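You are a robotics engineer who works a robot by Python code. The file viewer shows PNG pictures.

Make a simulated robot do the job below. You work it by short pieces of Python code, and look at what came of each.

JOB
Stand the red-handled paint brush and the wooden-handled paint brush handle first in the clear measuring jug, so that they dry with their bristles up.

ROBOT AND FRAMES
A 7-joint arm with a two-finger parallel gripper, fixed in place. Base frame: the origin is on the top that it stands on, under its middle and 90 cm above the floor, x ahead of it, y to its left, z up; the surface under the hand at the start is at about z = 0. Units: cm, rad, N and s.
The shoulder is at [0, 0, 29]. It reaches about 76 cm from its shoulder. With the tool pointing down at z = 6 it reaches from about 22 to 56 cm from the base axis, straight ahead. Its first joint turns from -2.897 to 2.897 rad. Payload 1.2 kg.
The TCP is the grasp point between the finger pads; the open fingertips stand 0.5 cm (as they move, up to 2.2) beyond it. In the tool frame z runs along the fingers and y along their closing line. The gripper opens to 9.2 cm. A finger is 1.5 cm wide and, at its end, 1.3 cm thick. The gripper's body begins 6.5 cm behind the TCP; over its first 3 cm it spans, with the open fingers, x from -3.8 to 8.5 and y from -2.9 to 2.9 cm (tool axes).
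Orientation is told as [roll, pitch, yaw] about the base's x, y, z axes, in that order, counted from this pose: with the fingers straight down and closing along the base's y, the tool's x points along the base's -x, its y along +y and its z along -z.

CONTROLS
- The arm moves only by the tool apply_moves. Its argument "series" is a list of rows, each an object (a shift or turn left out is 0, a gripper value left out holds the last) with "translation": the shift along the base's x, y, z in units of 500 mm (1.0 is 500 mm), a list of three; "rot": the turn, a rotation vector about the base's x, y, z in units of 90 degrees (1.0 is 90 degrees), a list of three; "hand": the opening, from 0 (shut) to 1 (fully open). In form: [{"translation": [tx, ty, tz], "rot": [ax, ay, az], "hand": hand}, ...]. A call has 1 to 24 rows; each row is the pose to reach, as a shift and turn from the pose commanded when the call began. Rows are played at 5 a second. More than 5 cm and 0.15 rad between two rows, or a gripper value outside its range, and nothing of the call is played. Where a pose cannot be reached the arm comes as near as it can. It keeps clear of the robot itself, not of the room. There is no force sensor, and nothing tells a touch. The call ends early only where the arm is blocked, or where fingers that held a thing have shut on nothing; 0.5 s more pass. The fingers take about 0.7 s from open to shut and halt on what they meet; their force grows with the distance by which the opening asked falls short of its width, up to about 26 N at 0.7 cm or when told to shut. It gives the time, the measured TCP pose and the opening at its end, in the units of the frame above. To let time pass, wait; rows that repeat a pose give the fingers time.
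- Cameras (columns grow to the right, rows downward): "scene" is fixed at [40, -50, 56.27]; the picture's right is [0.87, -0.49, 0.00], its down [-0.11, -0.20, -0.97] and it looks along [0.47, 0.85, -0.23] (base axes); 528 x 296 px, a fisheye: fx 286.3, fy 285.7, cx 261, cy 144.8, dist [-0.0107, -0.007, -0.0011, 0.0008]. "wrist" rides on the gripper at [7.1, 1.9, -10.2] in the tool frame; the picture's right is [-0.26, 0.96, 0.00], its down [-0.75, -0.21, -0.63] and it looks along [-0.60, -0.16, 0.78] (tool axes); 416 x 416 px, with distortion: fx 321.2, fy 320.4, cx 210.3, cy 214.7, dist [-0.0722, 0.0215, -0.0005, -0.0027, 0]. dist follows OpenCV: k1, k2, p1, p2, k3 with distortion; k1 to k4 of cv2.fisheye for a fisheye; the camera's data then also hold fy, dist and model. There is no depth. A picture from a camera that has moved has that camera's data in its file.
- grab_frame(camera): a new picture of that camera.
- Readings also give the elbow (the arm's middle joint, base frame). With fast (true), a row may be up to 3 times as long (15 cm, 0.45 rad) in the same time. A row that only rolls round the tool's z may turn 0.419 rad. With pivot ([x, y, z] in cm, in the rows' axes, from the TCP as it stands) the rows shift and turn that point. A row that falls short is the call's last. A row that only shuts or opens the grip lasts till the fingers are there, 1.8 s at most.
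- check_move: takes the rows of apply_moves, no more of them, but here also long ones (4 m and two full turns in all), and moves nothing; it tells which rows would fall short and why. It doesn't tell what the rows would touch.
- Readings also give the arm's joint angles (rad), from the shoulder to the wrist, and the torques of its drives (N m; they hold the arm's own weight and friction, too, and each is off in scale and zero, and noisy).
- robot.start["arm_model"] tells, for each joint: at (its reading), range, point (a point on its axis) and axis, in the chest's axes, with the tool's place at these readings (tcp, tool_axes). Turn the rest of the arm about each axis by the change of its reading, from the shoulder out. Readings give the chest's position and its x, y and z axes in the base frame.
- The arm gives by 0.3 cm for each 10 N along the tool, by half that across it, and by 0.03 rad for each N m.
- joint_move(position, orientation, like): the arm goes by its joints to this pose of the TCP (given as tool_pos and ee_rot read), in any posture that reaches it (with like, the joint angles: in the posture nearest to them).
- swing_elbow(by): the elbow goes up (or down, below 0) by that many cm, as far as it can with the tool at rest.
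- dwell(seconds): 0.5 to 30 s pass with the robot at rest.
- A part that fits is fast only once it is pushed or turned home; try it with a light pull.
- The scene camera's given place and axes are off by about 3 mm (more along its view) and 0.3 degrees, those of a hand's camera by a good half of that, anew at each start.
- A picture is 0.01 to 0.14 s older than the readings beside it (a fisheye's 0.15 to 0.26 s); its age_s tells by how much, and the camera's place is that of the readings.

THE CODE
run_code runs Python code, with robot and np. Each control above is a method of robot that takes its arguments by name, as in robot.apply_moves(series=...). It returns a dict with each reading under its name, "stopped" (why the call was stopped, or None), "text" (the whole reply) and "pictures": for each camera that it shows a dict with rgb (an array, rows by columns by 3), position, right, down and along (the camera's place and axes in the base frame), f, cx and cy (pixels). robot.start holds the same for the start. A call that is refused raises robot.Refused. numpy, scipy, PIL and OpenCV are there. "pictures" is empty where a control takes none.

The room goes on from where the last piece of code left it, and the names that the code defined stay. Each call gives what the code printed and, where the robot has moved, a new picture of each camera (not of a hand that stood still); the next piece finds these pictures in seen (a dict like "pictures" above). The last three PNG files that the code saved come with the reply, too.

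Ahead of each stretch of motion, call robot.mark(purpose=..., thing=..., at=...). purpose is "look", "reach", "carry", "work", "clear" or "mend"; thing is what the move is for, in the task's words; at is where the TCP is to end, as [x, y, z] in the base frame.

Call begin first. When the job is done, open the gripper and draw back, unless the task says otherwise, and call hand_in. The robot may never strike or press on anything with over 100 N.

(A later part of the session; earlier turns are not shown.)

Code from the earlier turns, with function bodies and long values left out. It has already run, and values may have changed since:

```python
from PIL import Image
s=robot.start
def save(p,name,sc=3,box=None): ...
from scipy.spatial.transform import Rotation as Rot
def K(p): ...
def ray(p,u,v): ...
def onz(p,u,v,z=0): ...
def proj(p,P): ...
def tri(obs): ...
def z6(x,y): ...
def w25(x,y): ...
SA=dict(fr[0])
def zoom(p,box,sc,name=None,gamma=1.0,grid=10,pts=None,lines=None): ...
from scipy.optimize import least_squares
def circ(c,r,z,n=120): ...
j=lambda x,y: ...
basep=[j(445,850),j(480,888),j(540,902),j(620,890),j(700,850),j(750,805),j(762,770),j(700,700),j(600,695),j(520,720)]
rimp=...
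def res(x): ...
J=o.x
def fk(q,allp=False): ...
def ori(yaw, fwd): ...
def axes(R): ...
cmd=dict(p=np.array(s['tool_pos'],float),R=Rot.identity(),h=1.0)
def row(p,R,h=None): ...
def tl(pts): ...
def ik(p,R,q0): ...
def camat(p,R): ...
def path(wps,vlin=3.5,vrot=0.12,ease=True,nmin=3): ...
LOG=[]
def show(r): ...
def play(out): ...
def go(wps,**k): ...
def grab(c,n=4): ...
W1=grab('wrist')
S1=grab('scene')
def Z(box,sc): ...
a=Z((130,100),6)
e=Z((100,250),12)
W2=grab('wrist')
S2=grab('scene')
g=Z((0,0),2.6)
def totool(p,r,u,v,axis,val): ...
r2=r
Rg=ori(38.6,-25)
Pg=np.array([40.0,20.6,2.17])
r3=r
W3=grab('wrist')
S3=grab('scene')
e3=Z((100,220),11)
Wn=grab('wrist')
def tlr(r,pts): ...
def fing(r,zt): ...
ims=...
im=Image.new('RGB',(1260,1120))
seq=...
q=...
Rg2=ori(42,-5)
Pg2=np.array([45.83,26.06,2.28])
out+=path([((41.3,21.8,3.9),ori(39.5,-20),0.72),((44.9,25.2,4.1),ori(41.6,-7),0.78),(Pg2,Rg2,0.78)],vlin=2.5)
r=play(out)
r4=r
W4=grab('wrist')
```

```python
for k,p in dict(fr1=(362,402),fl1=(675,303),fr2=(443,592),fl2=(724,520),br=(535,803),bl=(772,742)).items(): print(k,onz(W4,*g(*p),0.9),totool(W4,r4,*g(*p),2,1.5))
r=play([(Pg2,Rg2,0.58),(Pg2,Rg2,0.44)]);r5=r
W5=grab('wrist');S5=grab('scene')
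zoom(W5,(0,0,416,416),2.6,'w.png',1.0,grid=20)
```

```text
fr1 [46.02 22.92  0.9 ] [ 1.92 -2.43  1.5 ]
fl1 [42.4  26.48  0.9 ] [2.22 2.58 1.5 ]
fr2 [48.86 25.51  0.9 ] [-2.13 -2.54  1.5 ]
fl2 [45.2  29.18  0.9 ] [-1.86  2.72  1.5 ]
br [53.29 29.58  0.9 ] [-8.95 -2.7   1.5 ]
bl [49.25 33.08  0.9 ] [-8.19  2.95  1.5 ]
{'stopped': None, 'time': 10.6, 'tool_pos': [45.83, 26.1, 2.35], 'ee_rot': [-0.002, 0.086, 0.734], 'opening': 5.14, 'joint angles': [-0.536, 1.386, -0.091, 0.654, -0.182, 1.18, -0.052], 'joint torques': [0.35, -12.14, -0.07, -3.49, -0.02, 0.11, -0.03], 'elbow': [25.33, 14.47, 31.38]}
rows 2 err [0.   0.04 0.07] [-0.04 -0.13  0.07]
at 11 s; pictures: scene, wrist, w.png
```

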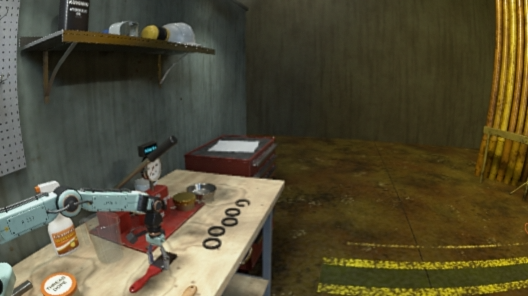

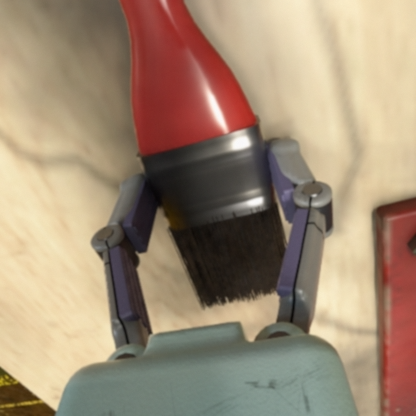

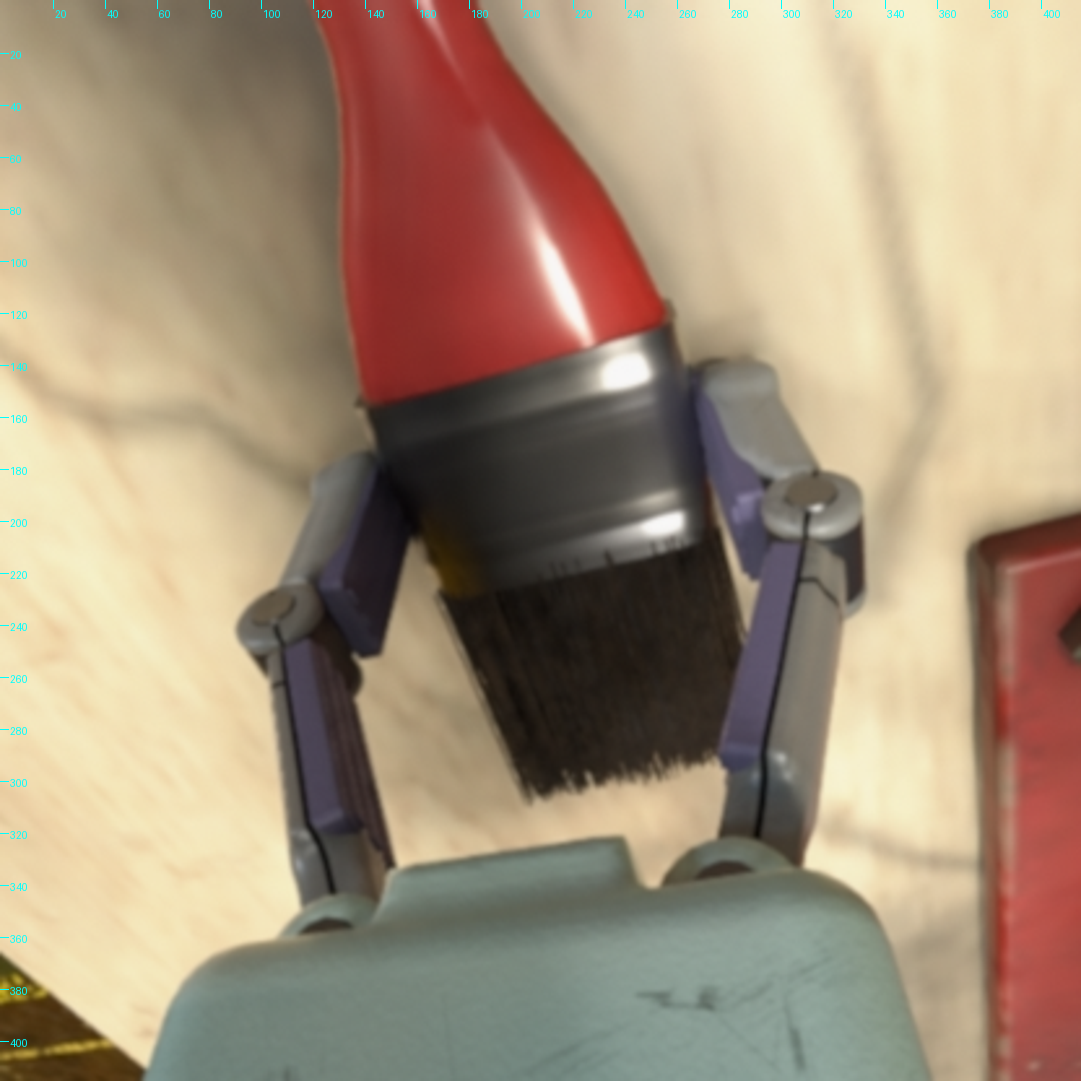

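```python
print('plate corner',tri([(W2,*g(993,772)),(W4,*g(978,545))]),onz(W4,*g(978,545),0))
known=[((48.12,14.98,0),e(908,433)),((53.42,14.86,0),e(1116,385)),((52.35,11.28,1.3),e(1104,446))]
for P,uv in known: print(proj(SA,P)[0]-np.array(uv))
def fix(p,x):
    q=dict(p);Rm=Rot.from_rotvec(x[:3]).as_matrix()
    for k in ('right','down','along'): q[k]=Rm@p[k]
    q['position']=p['position']+x[3:];return q
# fingertip offsets (predicted minus seen), px
ft=[(tlr(s,[[0,0,.5]])[0],(1.3,1.3)),(tlr(LOG[0],[[0,0,.5]])[0],(0.8,1.9)),(tlr(r2,[[0,0,1.4]])[0],(0.3,1.4))]
def rs(x):
    q=fix(SA,x);o=[]
    for P,uv in known: o+=list((proj(q,P)[0]-uv)/0.4)
    for P,dv in ft: o+=list((proj(q,P)[0]-(proj(SA,P)[0]-dv))/0.7)
    return np.r_[o,x[:3]/0.005,x[3:]/0.3]
XS=least_squares(rs,np.zeros(6)).x;print(np.degrees(XS[:3]),XS[3:])
SF=fix(SA,XS)
def res(x):
    b_=proj(SF,circ(x[:2],x[2],0,720));r_=proj(SF,circ(x[:2],x[3],x[4],720))
    return [np.linalg.norm(b_-q,axis=1).min() for q in basep]+[np.linalg.norm(r_-q,axis=1).min() for q in rimp]
J=least_squares(res,J,diff_step=1e-3).x;print('jug',J)
# red brush in the tool frame
Tg=axes(Rg2);hdir=-np.array([np.cos(np.radians(43)),np.sin(np.radians(43)),0])
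gripR=Tg.T@(np.array([45.68,25.98,0.9])-np.array(r5['tool_pos']));endR=gripR+Tg.T@hdir*14.95;tipR=gripR-Tg.T@hdir*7.7
print(gripR,endR,tipR)
for d in (70,80,90):
    R=ori(d,72);dv=np.array([np.cos(np.radians(d)),np.sin(np.radians(d)),0])
    Pp=np.r_[J[:2],0.7]-0.7*dv-axes(R)@endR
    seq=[((45,25.5,9),ori(44,0)),((39,25,22),ori(d-12,22)),((33,32,31),ori(d-3,55)),(Pp+[0,0,17],R),(Pp+[0,0,8],R),(Pp,R),(Pp-7*dv+[0,0,5],R)]
    print(d,Pp,robot.check_move(series=[row(*a_) for a_ in seq])['text'])
    q=np.array(r5['joint angles'])
    for p,R_ in seq:
        q,e_=ik(np.array(p,float),R_,q);print('  ',q,round(e_,2),proj(camat(p,R_),[[*J[:2],14.4],[*J[:2],0]]).ravel(),np.array(p)+axes(R_)@endR)
```

```text
plate corner (array([43.72, 34.03,  0.16]), [np.float64(0.0335681276476249), np.float64(0.033568127647623645)]) [43.8  34.18  0.  ]
[-0.11  1.98]
[-0.1   2.06]
[0.61 1.94]
[-0.29  0.32 -0.03] [ 0.17 -0.04 -0.07]
jug [30.08 37.66  4.79  6.26 14.31]
[0.06 0.01 1.46] [14.96 -0.25  2.76] [-7.6   0.15  0.79]
70 [30.29 38.96 15.78] every row is in reach
   [-0.55  1.09 -0.13  1.02 -0.22  1.03 -0.08] 0.01 [13559.94 -1998.83   560.55   -22.31] [34.42 14.93  6.24]
   [-0.56  0.49 -0.15  1.7  -0.34  0.6  -0.33] 0.01 [439.61  96.99 360.11 -14.86] [32.41 13.99 13.83]
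   [-0.56  0.23 -0.09  2.03 -0.57  0.04 -0.41] 0.0 [ 242.01 -150.02  167.29 -637.81] [30.76 26.09 17.16]
   [-0.64  0.32 -0.    2.07 -0.6  -0.37 -0.44] 0.0 [-6.38e+02 -2.58e+03 -1.13e+09 -3.91e+09] [29.84 37.01 17.7 ]
   [-0.62  0.57  0.01  2.13 -0.72 -0.61 -0.68] 0.0 [   106.65   -101.33 -19664.26 -66994.68] [29.84 37.01  8.7 ]
   [-0.59  0.86  0.01  2.08 -0.87 -0.77 -0.92] 0.0 [ 186.56  173.82 -100.47 -787.96] [29.84 37.01  0.7 ]
   [-0.44  0.64 -0.02  2.38 -1.06 -0.67 -1.13] 0.0 [ 180.22   46.14   49.27 -451.25] [27.44 30.43  5.7 ]
80 [30.06 38.98 15.78] every row is in reach
   [-0.55  1.09 -0.13  1.02 -0.22  1.03 -0.08] 0.01 [13559.94 -1998.83   560.55   -22.31] [34.42 14.93  6.24]
   [-0.53  0.52 -0.16  1.65 -0.44  0.64 -0.46] 0.01 [408.83 127.9  342.89  15.94] [34.42 13.01 13.83]
   [-0.47  0.3  -0.08  1.94 -0.76  0.15 -0.52] 0.0 [ 228.31 -128.38  157.73 -531.85] [31.82 25.79 17.16]
   [-0.53  0.39  0.01  1.98 -0.83 -0.23 -0.59] 0.0 [-6.38e+02 -2.58e+03 -1.13e+09 -3.91e+09] [29.96 36.97 17.7 ]
   [-0.51  0.63  0.02  2.04 -0.91 -0.42 -0.84] 0.0 [   106.65   -101.33 -19664.26 -66994.68] [29.96 36.97  8.7 ]
   [-0.5   0.9   0.03  1.99 -1.   -0.53 -1.06] 0.0 [ 186.56  173.82 -100.47 -787.96] [29.96 36.97  0.7 ]
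   [-0.35  0.68 -0.03  2.24 -1.15 -0.39 -1.19] 0.0 [ 180.22   46.14   49.27 -451.25] [28.74 30.08  5.7 ]
90 [29.83 38.96 15.78] every row is in reach
   [-0.55  1.09 -0.13  1.02 -0.22  1.03 -0.08] 0.01 [13559.94 -1998.83   560.55   -22.31] [34.42 14.93  6.24]
   [-0.49  0.55 -0.16  1.6  -0.54  0.7  -0.58] 0.01 [378.64 152.54 324.03  41.42] [36.58 12.4  13.83]
   [-0.38  0.39 -0.05  1.82 -0.92  0.27 -0.6 ] 0.0 [ 213.45 -110.94  146.01 -461.87] [32.92 25.68 17.16]
   [-0.43  0.48  0.06  1.85 -0.99 -0.06 -0.67] 0.0 [-6.38e+02 -2.58e+03 -1.13e+09 -3.91e+09] [30.08 36.96 17.7 ]
   [-0.43  0.7   0.05  1.92 -1.02 -0.2  -0.92] 0.0 [   106.65   -101.33 -19664.26 -66994.68] [30.08 36.96  8.7 ]
   [-0.43  0.94  0.05  1.88 -1.07 -0.29 -1.11] 0.0 [ 186.56  173.82 -100.47 -787.96] [30.08 36.96  0.7 ]
   [-0.28  0.75 -0.02  2.07 -1.2  -0.14 -1.17] 0.0 [ 180.22   46.14   49.27 -451.25] [30.08 29.96  5.7 ]
at 11 s; pictures: scene, wrist
```

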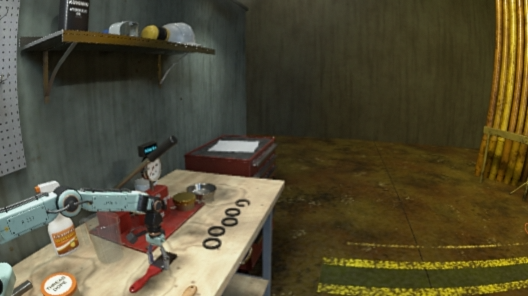

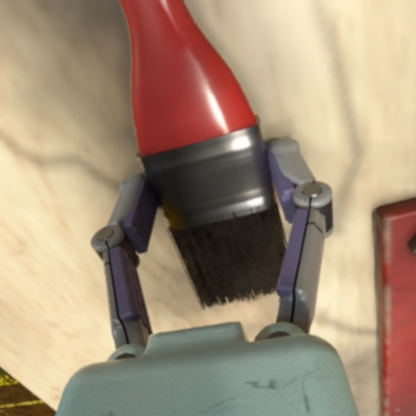

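```python
for p,R in [((37,27,22),ori(75,12)),((36,28,25),ori(76,18)),((35.5,29,26),ori(76,22)),((36,27,24),ori(80,20)),((35,28,26),ori(80,18))]:
    cc=camat(p,R);rim=proj(cc,circ(J[:2],J[3],J[4]));ba=proj(cc,circ(J[:2],J[2],0))
    print(p,rim.min(0),rim.max(0),ba.min(0),ba.max(0),np.array(p)+axes(R)@endR)
```

```text
(37, 27, 22) [274.11  85.23] [455.65 222.18] [262.04  20.73] [357.69 113.25] [33.6  13.36 16.19]
(36, 28, 25) [244.6   39.04] [414.63 176.  ] [238.29 -24.69] [332.63  71.63] [33.01 14.97 17.75]
(35.5, 29, 26) [228.34   5.92] [401.06 150.27] [223.98 -61.18] [321.57  43.14] [32.64 16.49 17.83]
(36, 27, 24) [243.4   66.49] [409.29 188.66] [236.65 -11.47] [330.47  80.36] [33.97 14.05 16.29]
(35, 28, 26) [224.88  48.11] [384.83 176.32] [223.79 -15.52] [314.28  75.62] [32.92 14.79 18.75]
at 11 s; pictures: none, as the robot has not moved
```

```python
robot.mark(purpose='carry',thing='red-handled paint brush',at=[30.0,39.0,15.8])
r=go([((45.0,25.8,7.5),ori(44,-3)),((40.5,25.8,17),ori(62,6)),((35,28,26),ori(80,18))]);r6=r
W6=grab('wrist');S6=fix(grab('scene'),XS)
zoom(W6,(0,0,416,416),2.6,'w.png',1.0,grid=20)
zoom(W6,(190,0,416,210),5,'w2.png',1.0,grid=20,lines=[circ(J[:2],J[2],0),circ(J[:2],J[3],J[4])])
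zoom(S6,(60,130,200,270),8,'s.png',0.7,grid=10,pts=tlr(r,[endR,tipR,gripR]))
```

```text
{'stopped': None, 'time': 13.1, 'tool_pos': [35.13, 28.1, 26.03], 'ee_rot': [0.0, -0.317, 1.397], 'opening': 5.14, 'joint angles': [-0.649, 0.461, -0.192, 1.573, -0.517, 0.845, -0.475], 'joint torques': [0.63, -9.14, -0.03, -3.89, -0.31, -0.2, -0.09], 'elbow': [12.68, 8.66, 53.71]}
rows 10 err [0.13 0.1  0.03] [ 0.16 -0.03  0.04]
at 13 s; pictures: scene, wrist, w.png, w2.png, s.png
```

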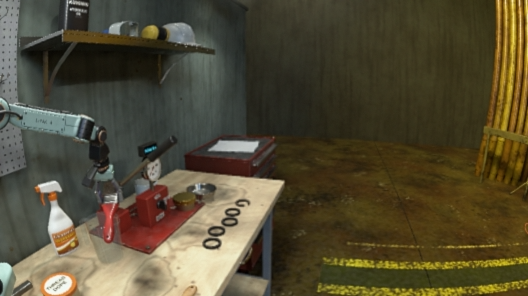

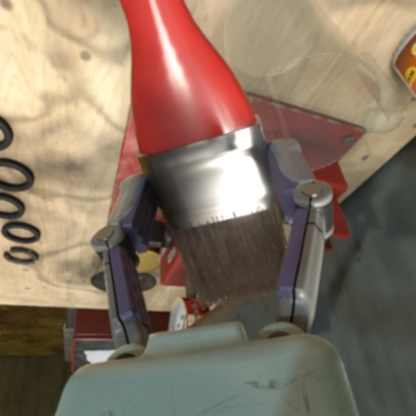

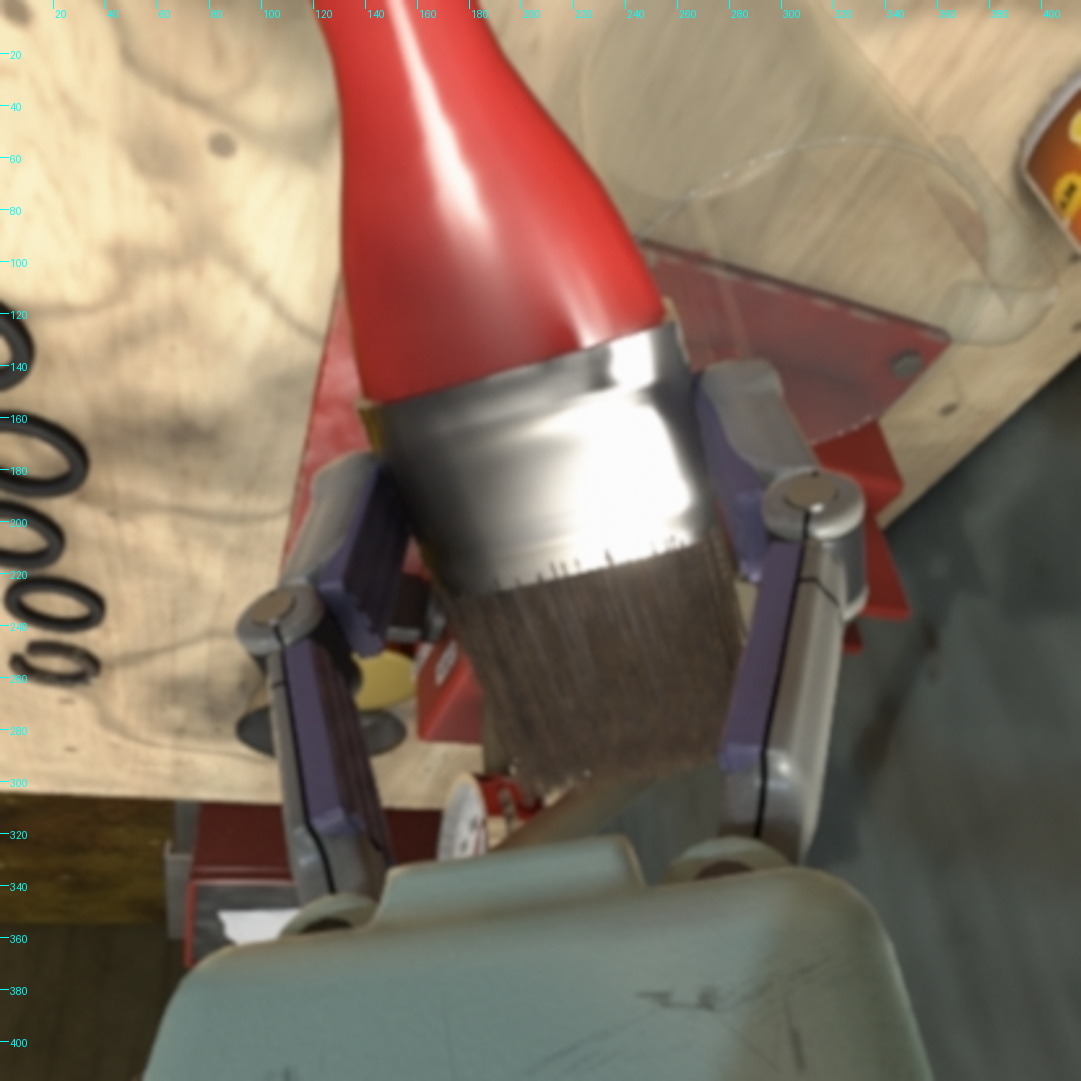

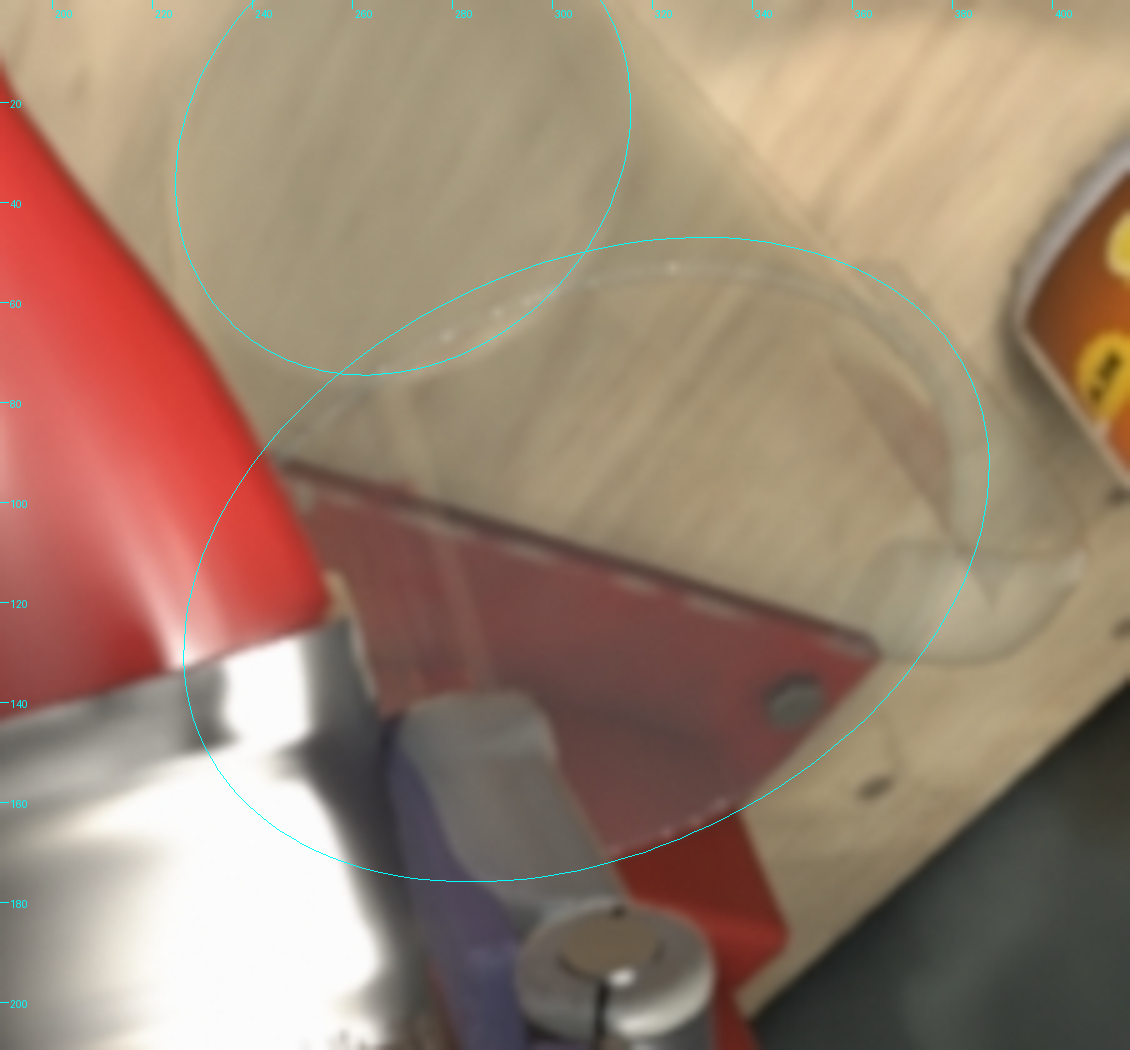

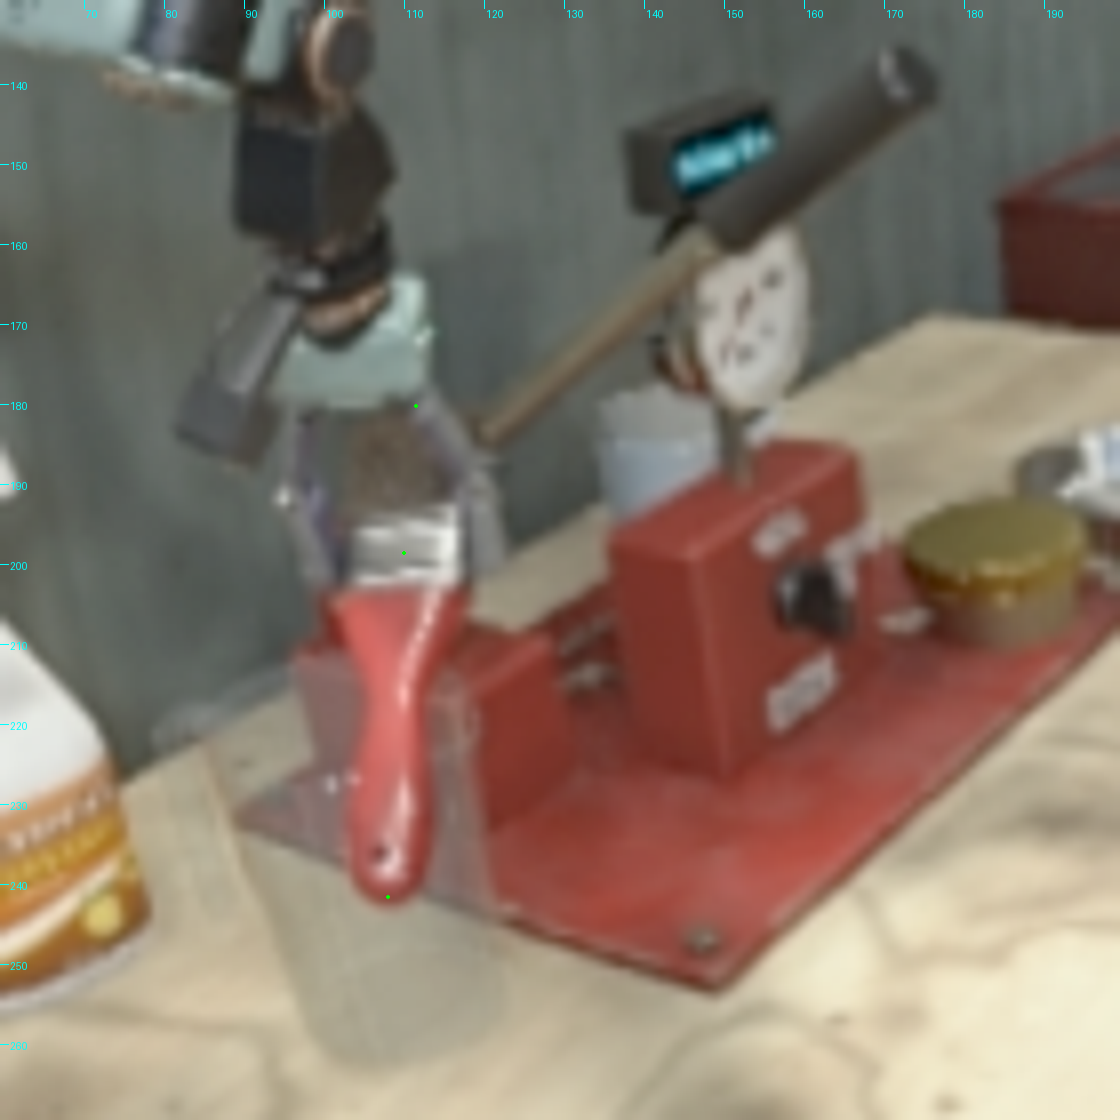

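```python
k6=Z((190,0),5)
rim6=[k6(*p) for p in [(290,437),(350,388),(447,335),(497,312),(590,281),(673,268),(760,272),(850,303),(920,365),(955,450),(950,540),(880,660),(800,742),(722,803),(667,832),(610,855)]]
base6=[k6(*p) for p in [(172,190),(190,285),(260,350),(400,380),(540,310),(620,170)]]
def res2(x):
    b_=proj(W6,circ(x[:2],x[2],0,1440));r_=proj(W6,circ(x[:2],x[3],x[4],1440))
    return np.r_[np.array(res(x))*1.5,[np.linalg.norm(b_-q,axis=1).min()*.5 for q in base6],[np.linalg.norm(r_-q,axis=1).min() for q in rim6]]
o=least_squares(res2,J,diff_step=1e-3);J=o.x;print(J,o.fun)
def unit(deg): return np.array([np.cos(np.radians(deg)),np.sin(np.radians(deg)),0])
def hand_pts(op):
    w=op/2;zt=np.interp(op,[0,5,7,9.2],[2.4,2.1,1.5,0.5]);P=[]
    for sg in (1,-1):
        for x in (-.8,.8):
            for z in np.linspace(zt,zt-3.2,8):
                for y in (w,w+1.3): P.append([x,sg*y,z])
        for x in (-.95,.95):
            for t in np.linspace(0,1,10):
                for dy in (-1.4,0): P.append([x,sg*((w+1.7)*(1-t)+2.6*t+dy),(zt-3.6)*(1-t)-6.6*t])
    for x in (-3.8,1.8):
        for y in np.linspace(-2.9,2.9,5):
            for z in (-6.5,-8,-10): P.append([x,y,z])
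    for x,z in ((6.3,-11),(8,-9.3),(9.2,-11.3),(7.4,-13)):
        for y in (0,2,4): P.append([x,y,z])
    return np.array(P)
def jugclear(p,R,op):
    Q=np.array(p)+hand_pts(op)@axes(R).T;rr=np.linalg.norm(Q[:,:2]-J[:2],axis=1);A=np.array([J[2],0]);B=np.array([J[3],J[4]])
    X=np.stack([rr,Q[:,2]],1);t=np.clip((X-A)@(B-A)/((B-A)@(B-A)),0,1);dd=np.linalg.norm(X-A-t[:,None]*(B-A),axis=1)
    return dd.min().round(2),hand_pts(op)[dd.argmin()]
for fw in (70,72,74,76):
  for off in (-1.5,-0.7):
    R=ori(85,fw);Pp=np.r_[J[:2],0.8]+off*unit(85)-axes(R)@endR
    print(fw,off,Pp,jugclear(Pp,R,5.1),jugclear(Pp,R,6.4),jugclear(Pp-3*unit(85)+[0,0,2],R,6.4))
```

```text
[30.21 37.71  4.81  5.93 14.25] [0.31 1.32 1.15 0.22 0.99 1.07 1.06 0.05 0.04 0.17 0.19 1.21 1.14 1.17
 0.98 0.36 0.31 2.37 1.38 0.55 0.24 0.22 0.3  0.33 0.35 0.43 0.09 1.24
 0.3  1.4  1.36 0.77 0.14 0.48 0.7  0.47 0.36 0.13 1.95 1.88 0.33 0.2
 0.79]
70 -1.5 [30.05 38.75 15.8 ] (np.float64(1.03), array([0.8 , 3.85, 2.07])) (np.float64(0.68), array([0.8 , 4.5 , 1.68])) (np.float64(2.49), array([0.8 , 4.5 , 1.68]))
70 -0.7 [30.12 39.55 15.8 ] (np.float64(0.55), array([0.8 , 3.85, 2.07])) (np.float64(0.33), array([0.8 , 4.5 , 1.68])) (np.float64(2.51), array([0.8 , 4.5 , 1.68]))
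72 -1.5 [30.   38.23 15.88] (np.float64(1.29), array([0.8 , 3.85, 2.07])) (np.float64(0.9), array([0.8 , 4.5 , 1.68])) (np.float64(2.57), array([0.8 , 4.5 , 1.68]))
72 -0.7 [30.07 39.02 15.88] (np.float64(0.87), array([0.8 , 3.85, 2.07])) (np.float64(0.6), array([0.8 , 4.5 , 1.68])) (np.float64(2.62), array([0.8 , 4.5 , 1.68]))
74 -1.5 [29.96 37.7  15.94] (np.float64(1.52), array([0.8 , 3.85, 2.07])) (np.float64(1.09), array([0.8 , 4.5 , 1.68])) (np.float64(2.62), array([0.8 , 4.5 , 1.68]))
74 -0.7 [30.03 38.5  15.94] (np.float64(1.16), array([0.8 , 3.85, 2.07])) (np.float64(0.84), array([0.8 , 4.5 , 1.68])) (np.float64(2.69), array([0.8 , 4.5 , 1.68]))
76 -1.5 [29.91 37.17 15.98] (np.float64(1.47), array([ 0.95,  4.25, -1.53])) (np.float64(1.23), array([0.8 , 4.5 , 1.68])) (np.float64(2.65), array([0.8 , 4.5 , 1.68]))
76 -0.7 [29.98 37.97 15.98] (np.float64(1.42), array([0.8 , 3.85, 2.07])) (np.float64(1.05), array([0.8 , 4.5 , 1.68])) (np.float64(2.73), array([0.8 , 4.5 , 1.68]))
at 13 s; pictures: none, as the robot has not moved
```

```python
Rp=ori(85,75);Pp=np.r_[J[:2],0.8]-0.4*unit(85)-0.2*unit(175)-axes(Rp)@endR
def wall(Q):
    Q=np.atleast_2d(Q);rr=np.linalg.norm(Q[:,:2]-J[:2],axis=1);A=np.array([J[2],0]);B=np.array([J[3],J[4]])
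    X=np.stack([rr,Q[:,2]],1);t=np.clip((X-A)@(B-A)/((B-A)@(B-A)),0,1);return np.linalg.norm(X-A-t[:,None]*(B-A),axis=1).min().round(2)
OFF=np.array([0.08,0.08,0.06])
out=path([((32,34,31.5),ori(83,50)),(Pp+[0,0,16.5],ori(85,72)),(Pp-OFF+[0,0,10],Rp),(Pp-OFF+[0,0,3],Rp)],vlin=3.2)
for p,R,h in out: print(p,p+axes(R)@endR,wall(p+np.linspace(gripR,endR,15)@axes(R).T),jugclear(p,R,5.1)[0])
assert min(wall(p+np.linspace(gripR,endR,15)@axes(R).T) for p,R,h in out)>2.5
robot.mark(purpose='carry',thing='red-handled paint brush',at=list(map(float,Pp)))
r=play(out);r7=r
W7=grab('wrist');S7=fix(grab('scene'),XS)
zoom(W7,(0,0,416,416),2.6,'w.png',1.0,grid=20,pts=circ(J[:2],J[3],J[4],60))
zoom(S7,(50,150,170,290),8,'s.png',0.7,grid=10,pts=tlr(r,[endR,tipR,gripR]))
```

```text
[34.78 28.38 26.52] [32.81 15.44 18.78] 11.49 10.44
[34.36 29.14 27.51] [32.58 16.79 18.82] 11.69 11.21
[33.74 30.32 28.87] [32.25 18.98 18.84] 11.43 12.44
[33.15 31.52 30.01] [31.94 21.34 18.77] 10.51 13.64
[32.57 32.74 30.9 ] [31.63 23.85 18.59] 8.9 14.62
[32.01 33.99 31.5 ] [31.34 26.5  18.27] 6.69 15.31
[31.38 35.53 31.91] [30.99 29.76 17.84] 4.14 15.87
[30.75 37.22 32.24] [30.61 33.34 17.54] 3.63 16.03
[30.31 38.37 32.44] [30.34 35.98 17.42] 5.25 14.57
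[30.2  38.5  31.76] [30.3  36.79 16.64] 5.54 13.34
[30.16 38.45 28.26] [30.29 37.14 13.11] 5.25 9.81
[30.15 38.44 24.87] [30.29 37.22  9.71] 5.06 6.89
[30.15 38.44 21.89] [30.29 37.22  6.72] 4.82 4.98
[30.15 38.44 19.9 ] [30.29 37.22  4.73] 4.67 4.42
[30.15 38.44 18.9 ] [30.29 37.22  3.74] 4.5 3.56
{'stopped': None, 'time': 16.5, 'tool_pos': [30.21, 38.42, 18.85], 'ee_rot': [-0.003, -1.312, 1.487], 'opening': 5.14, 'joint angles': [-0.469, 0.857, -0.014, 1.96, -1.127, -0.41, -1.079], 'joint torques': [0.47, -8.91, 0.92, -2.54, -1.32, -0.28, -0.04], 'elbow': [21.4, 10.86, 45.96]}
rows 15 err [ 0.06 -0.02 -0.05] [ 0.17 -0.06  0.03]
at 16 s; pictures: scene, wrist, w.png, s.png
```

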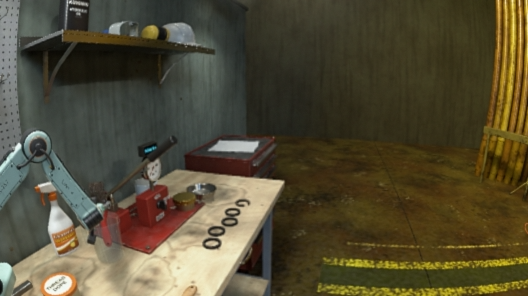

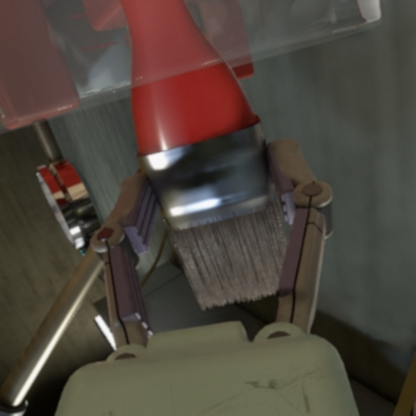

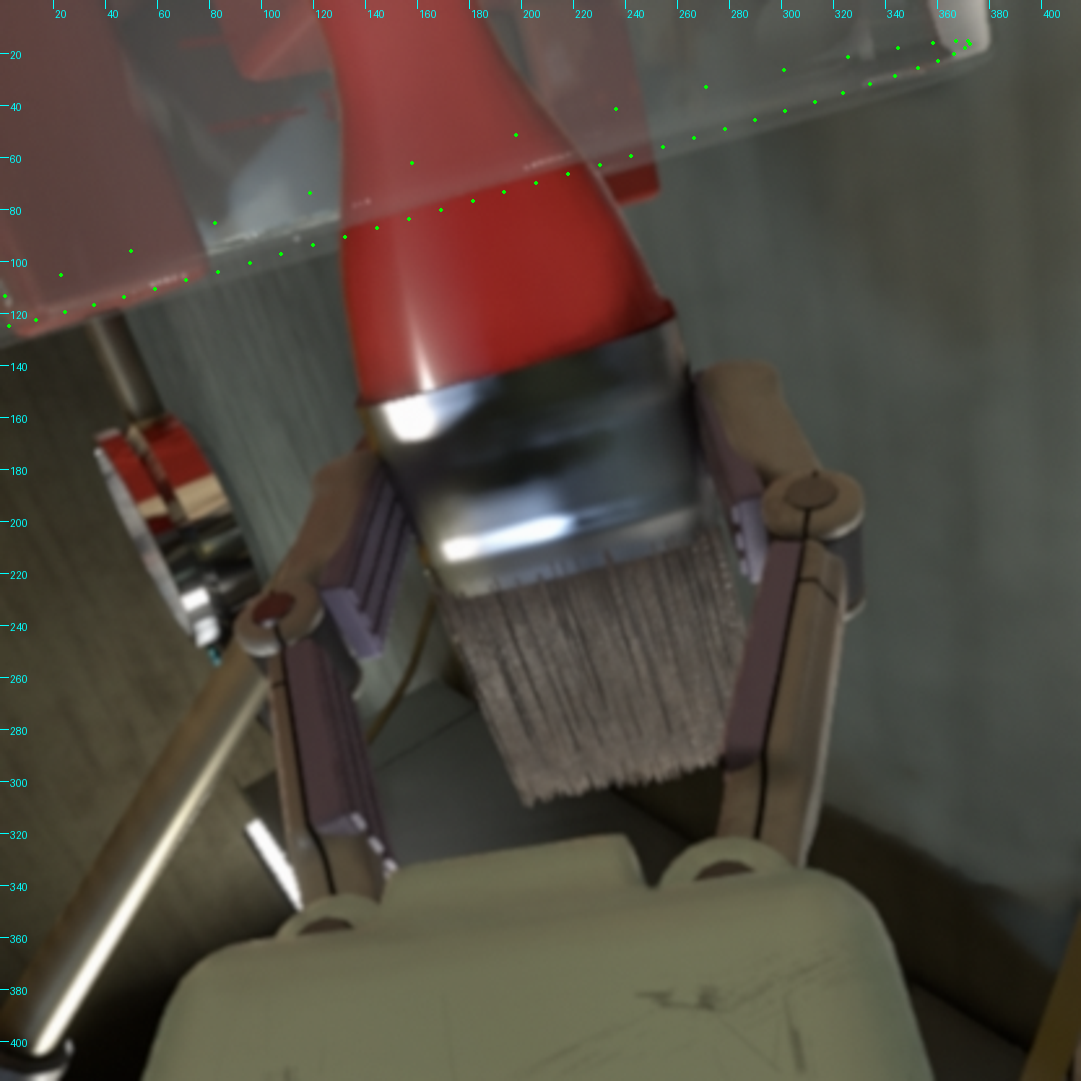

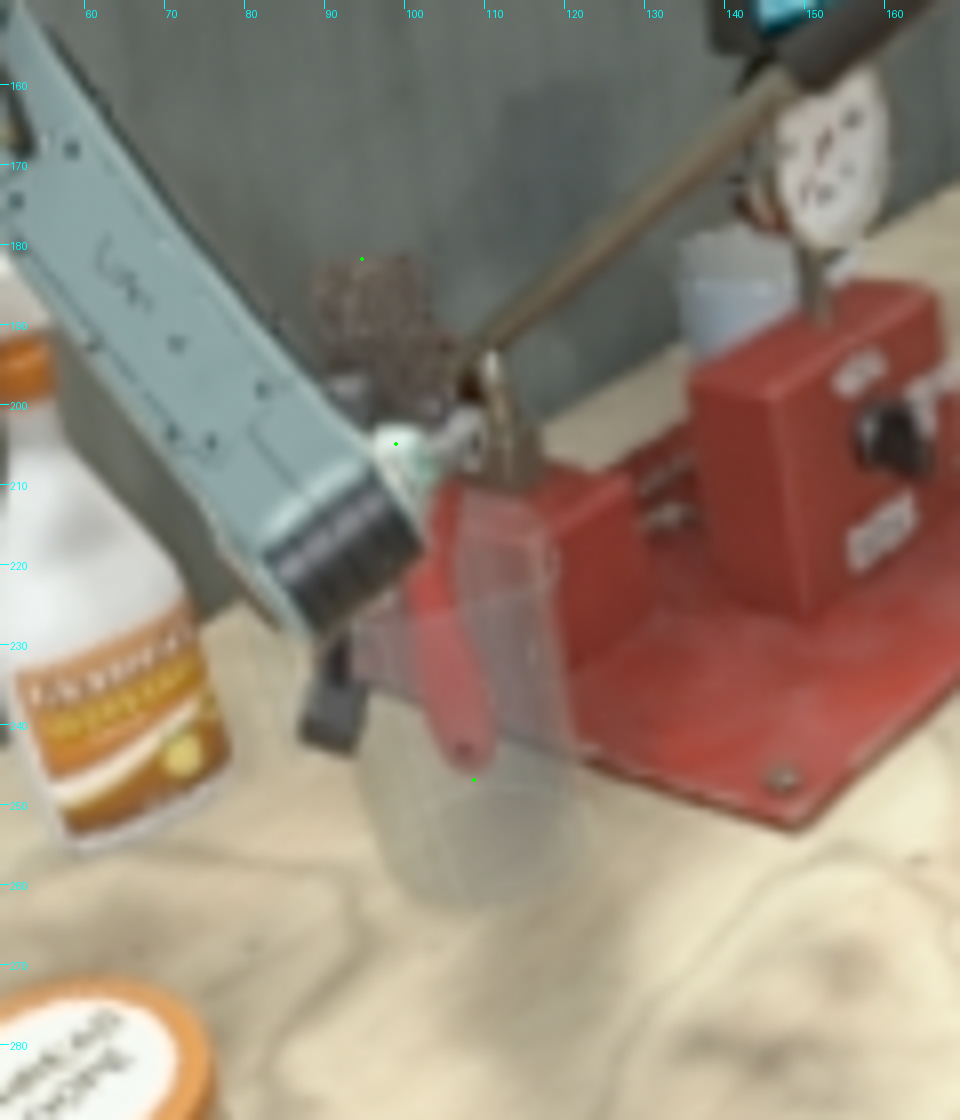

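```python
Pf=cmd['p']+[0,0,-3.1]
out=path([(Pf,Rp)],vlin=1.6)
r=play(out)
robot.mark(purpose='clear',thing='red-handled paint brush',at=list(map(float,Pf-7*unit(85)+[0,0,5])))
r=play([(Pf,Rp,0.70)]);r8=r
W8=grab('wrist');S8=fix(grab('scene'),XS)
zoom(W8,(0,0,416,416),2.6,'w.png',0.8,grid=20,pts=circ(J[:2],J[3],J[4],60))
zoom(S8,(50,150,170,290),8,'s.png',0.7,grid=10,pts=tlr(r,[endR,tipR,gripR]))
```

```text
{'stopped': None, 'time': 17.7, 'tool_pos': [30.37, 38.31, 15.75], 'ee_rot': [-0.001, -1.314, 1.487], 'opening': 5.14, 'joint angles': [-0.459, 0.96, -0.005, 1.927, -1.15, -0.435, -1.15], 'joint torques': [0.29, -9.26, 1.26, -2.25, -1.38, -0.36, -0.05], 'elbow': [22.86, 11.17, 43.22]}
rows 4 err [ 0.22 -0.13 -0.05] [ 0.28 -0.04  0.14]
{'stopped': None, 'time': 18.2, 'tool_pos': [30.38, 38.31, 15.75], 'ee_rot': [-0.001, -1.314, 1.487], 'opening': 6.46, 'joint angles': [-0.459, 0.96, -0.005, 1.927, -1.15, -0.435, -1.15], 'joint torques': [0.07, -9.48, 0.92, -1.74, -1.14, -0.24, 0.0], 'elbow': [22.86, 11.17, 43.22]}
rows 1 err [ 0.23 -0.13 -0.05] [ 0.28 -0.04  0.14]
at 18 s; pictures: scene, wrist, w.png, s.png
```

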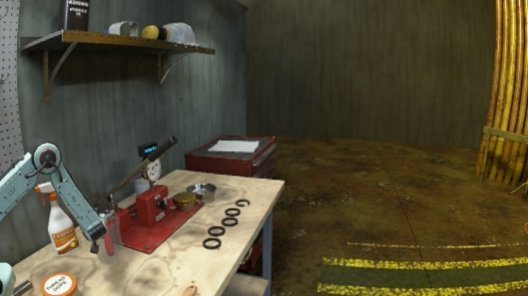

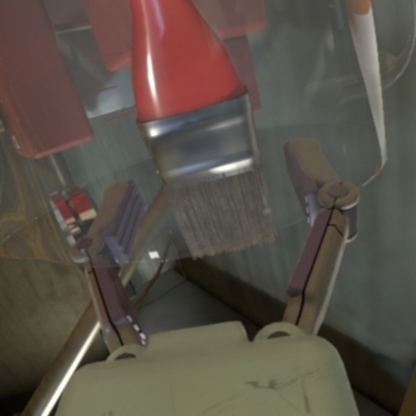

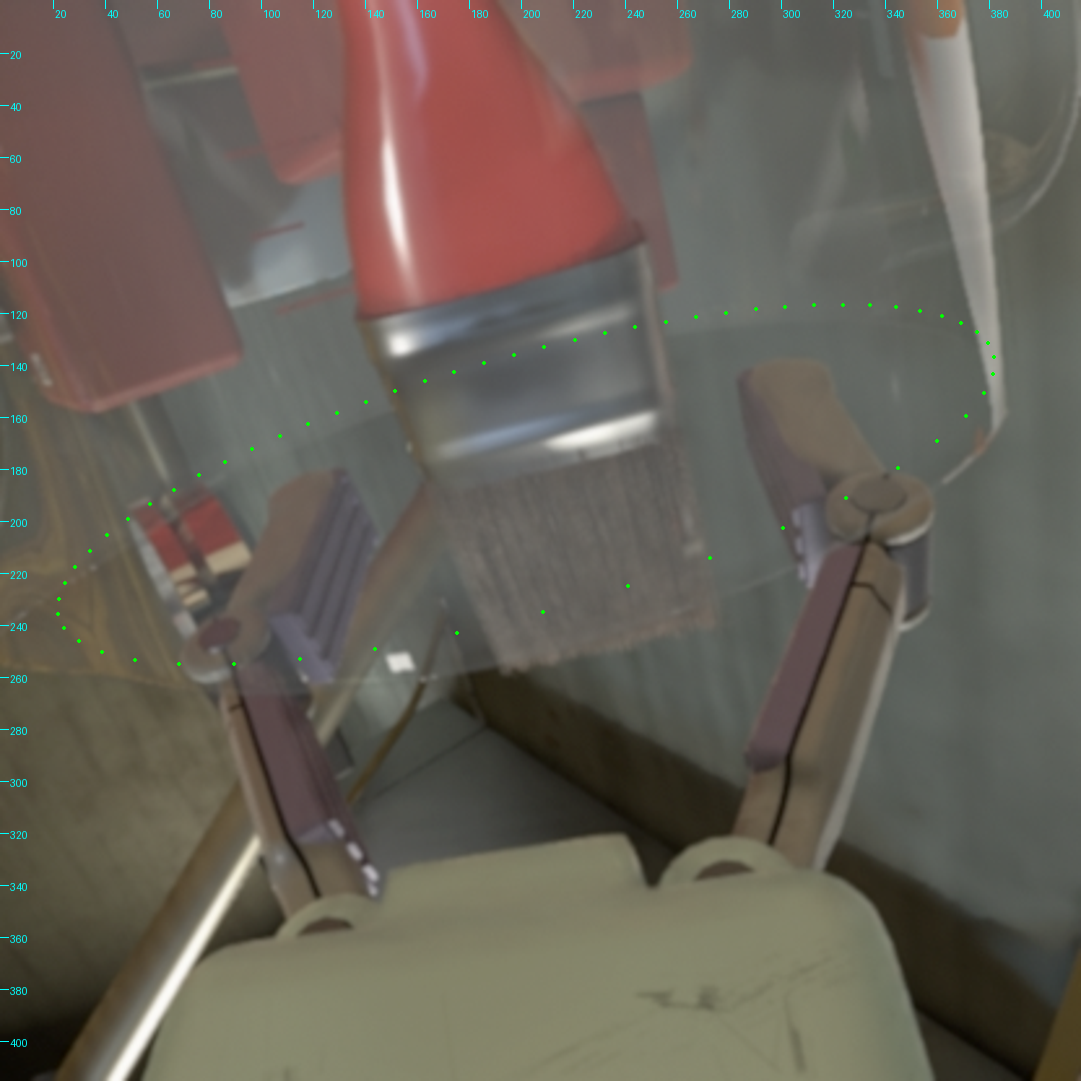

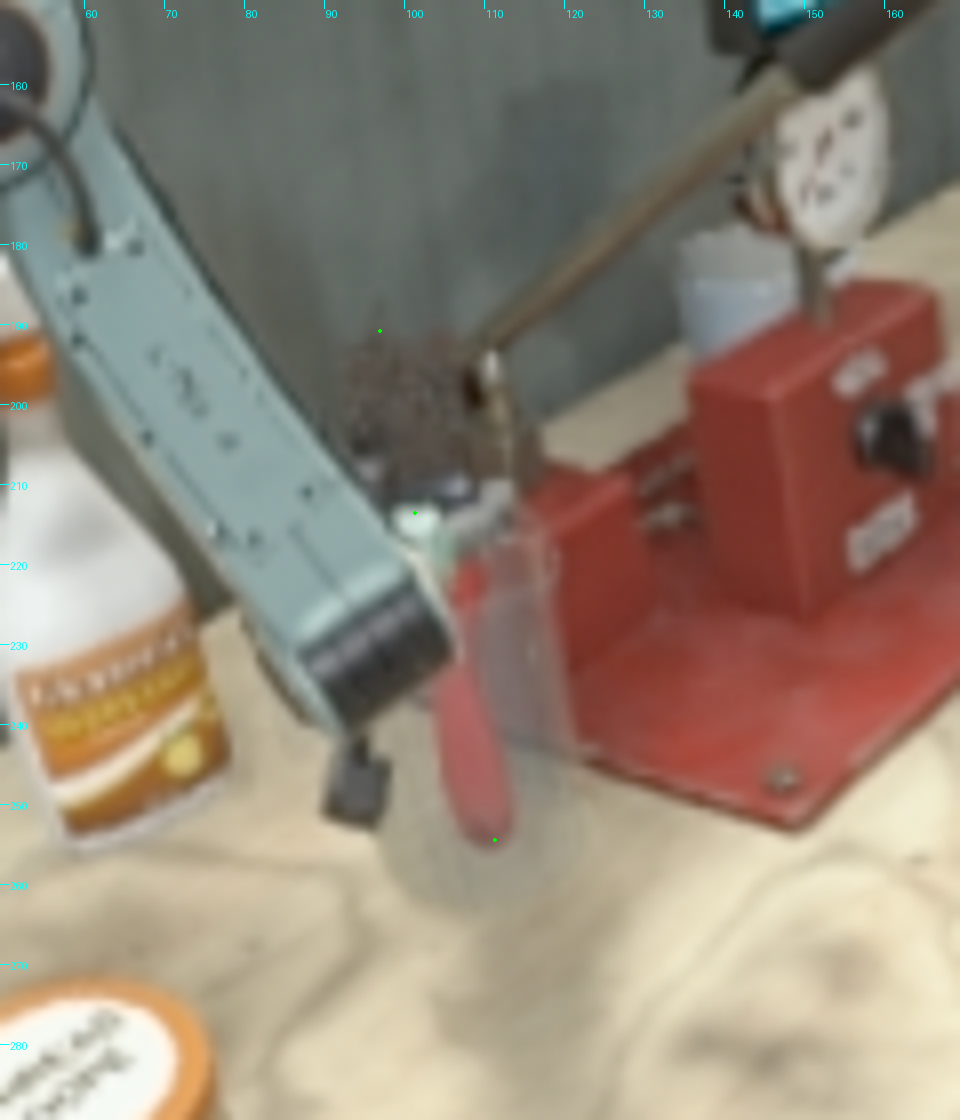

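```python
J[4]=14.45
for k,p in dict(fa=(430,325),fb=(262,470),f1=(514,478),f2=(332,577),end=(698,962),b1=(296,100),b2=(100,226)).items(): print(k,onz(W1,*a(*p),0.8))
base=[(Pf-5*unit(85)+[0,0,3.5],Rp),((33,22,20),ori(72,52)),((41.5,3,12),ori(46,20)),((42.2,1.1,2.3),ori(44.7,18)),((42.5,3,10),ori(42,14))]
for yaw in (-85,-70,-55):
  for fw in (-60,-68):
    sq=base+[((40,12,22),ori(0,-8)),((35,26,30),ori(yaw+35,-35)),((30.5,36,32),ori(yaw,fw)),((30.5,36,24),ori(yaw,fw)),((30.5,36,16),ori(yaw,fw))]
    print(yaw,fw,robot.check_move(series=[row(*a_) for a_ in sq])['text'])
    q=np.array(r8['joint angles'])
    for p,R_ in sq: q,e_=ik(np.array(p,float),R_,q)
    print('    ',q,round(e_,2),fk(q,True)[2][[3,5]].ravel())
```

```text
fa [39.63  2.09  0.8 ]
fb [43.82 -0.91  0.8 ]
f1 [42.54  4.71  0.8 ]
f2 [45.91  1.18  0.8 ]
end [53.29 12.03  0.8 ]
b1 [35.62 -1.78  0.8 ]
b2 [39.29 -5.49  0.8 ]
-85 -60 every row is in reach
     [0.28 1.24 1.18 1.91 0.04 0.14 1.71] 0.0 [27.45 -5.03 37.44 31.98 19.08 25.79]
-85 -68 every row is in reach
     [ 0.33  1.34  1.17  1.92 -0.07  0.12  1.61] 0.0 [27.89 -6.53 34.44 32.08 17.89 23.33]
-70 -60 every row is in reach
     [0.25 1.34 1.26 1.69 0.17 0.51 1.5 ] 0.0 [28.28 -4.29 34.64 36.3  20.04 25.79]
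-70 -68 every row is in reach
     [0.29 1.44 1.27 1.69 0.08 0.52 1.45] 0.0 [28.49 -5.55 31.78 36.71 18.92 23.33]
-55 -60 every row is in reach
     [0.14 1.38 1.27 1.44 0.27 0.87 1.29] 0.0 [28.78 -1.1  33.56 40.23 22.09 25.79]
-55 -68 every row is in reach
     [0.17 1.48 1.3  1.42 0.2  0.9  1.28] 0.0 [29.03 -2.05 30.79 40.92 21.11 23.33]
at 18 s; pictures: scene, wrist
```

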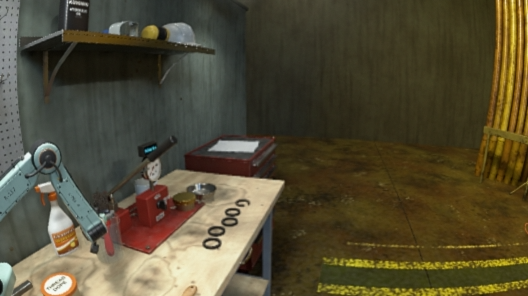

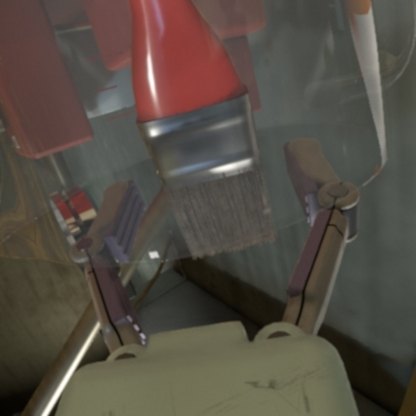

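```python
Rw=ori(44.6,18);Pw=np.array([42.33,1.13,2.25])
out=path([(Pf-3*unit(85)+[0,0,2.6],Rp,0.70),((30.5,27.5,20.5),ori(80,64),0.78),((37,12,17),ori(60,38),0.78),((41.8,2,10.5),ori(46,20),0.78),(Pw+[0,0,5],Rw,0.78)],vlin=3.6)
for p,R,h in out: print(p,jugclear(p,R,h*9.2)[0],camat(p,R)['position'])
robot.mark(purpose='reach',thing='wooden-handled paint brush',at=list(map(float,Pw)))
r=play(out);r9=r
W9=grab('wrist');S9=fix(grab('scene'),XS)
zoom(W9,(0,0,416,416),2.6,'w.png',1.0,grid=20)
zoom(S9,(60,170,160,280),10,'s.png',0.7,grid=10,lines=[circ(J[:2],J[2],0),circ(J[:2],J[3],J[4])])
```

```text
[30.03 37.61 16.71] 1.5 [26.96 26.09 12.53]
[29.89 35.82 18.2 ] 2.83 [26.82 24.3  14.02]
[29.99 32.64 19.52] 3.83 [26.71 21.   15.84]
[30.31 29.13 20.38] 4.97 [26.44 17.34 17.95]
[30.81 25.79 20.44] 6.65 [26.31 14.04 19.14]
[31.86 22.51 20.03] 8.64 [26.59 11.02 19.89]
[33.31 19.28 19.32] 10.45 [27.21  8.26 20.37]
[34.93 16.13 18.41] 12.74 [28.04  5.77 20.64]
[36.49 13.09 17.38] 15.38 [28.95  3.51 20.73]
[37.89 10.06 16.26] 18.29 [29.87  1.33 20.68]
[39.38  6.84 14.75] 21.58 [31.02 -0.85 20.29]
[40.77  3.97 12.85] 24.73 [32.24 -2.7  19.38]
[41.78  2.04 10.57] 26.97 [33.24 -3.87 17.79]
[42.18  1.35  8.48] 27.81 [33.67 -4.25 15.96]
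[42.33  1.13  7.25] 28.12 [33.84 -4.37 14.83]
{'stopped': None, 'time': 21.8, 'tool_pos': [42.46, 1.2, 7.26], 'ee_rot': [0.001, -0.321, 0.776], 'opening': 7.12, 'joint angles': [-0.194, 0.831, -0.473, 1.836, -0.609, 0.25, -0.639], 'joint torques': [0.03, -9.67, -1.1, -2.27, -0.21, -0.19, -0.1], 'elbow': [23.35, 3.02, 46.53]}
rows 15 err [0.13 0.07 0.01] [ 0.31 -0.24 -0.12]
at 22 s; pictures: scene, wrist, w.png, s.png
```

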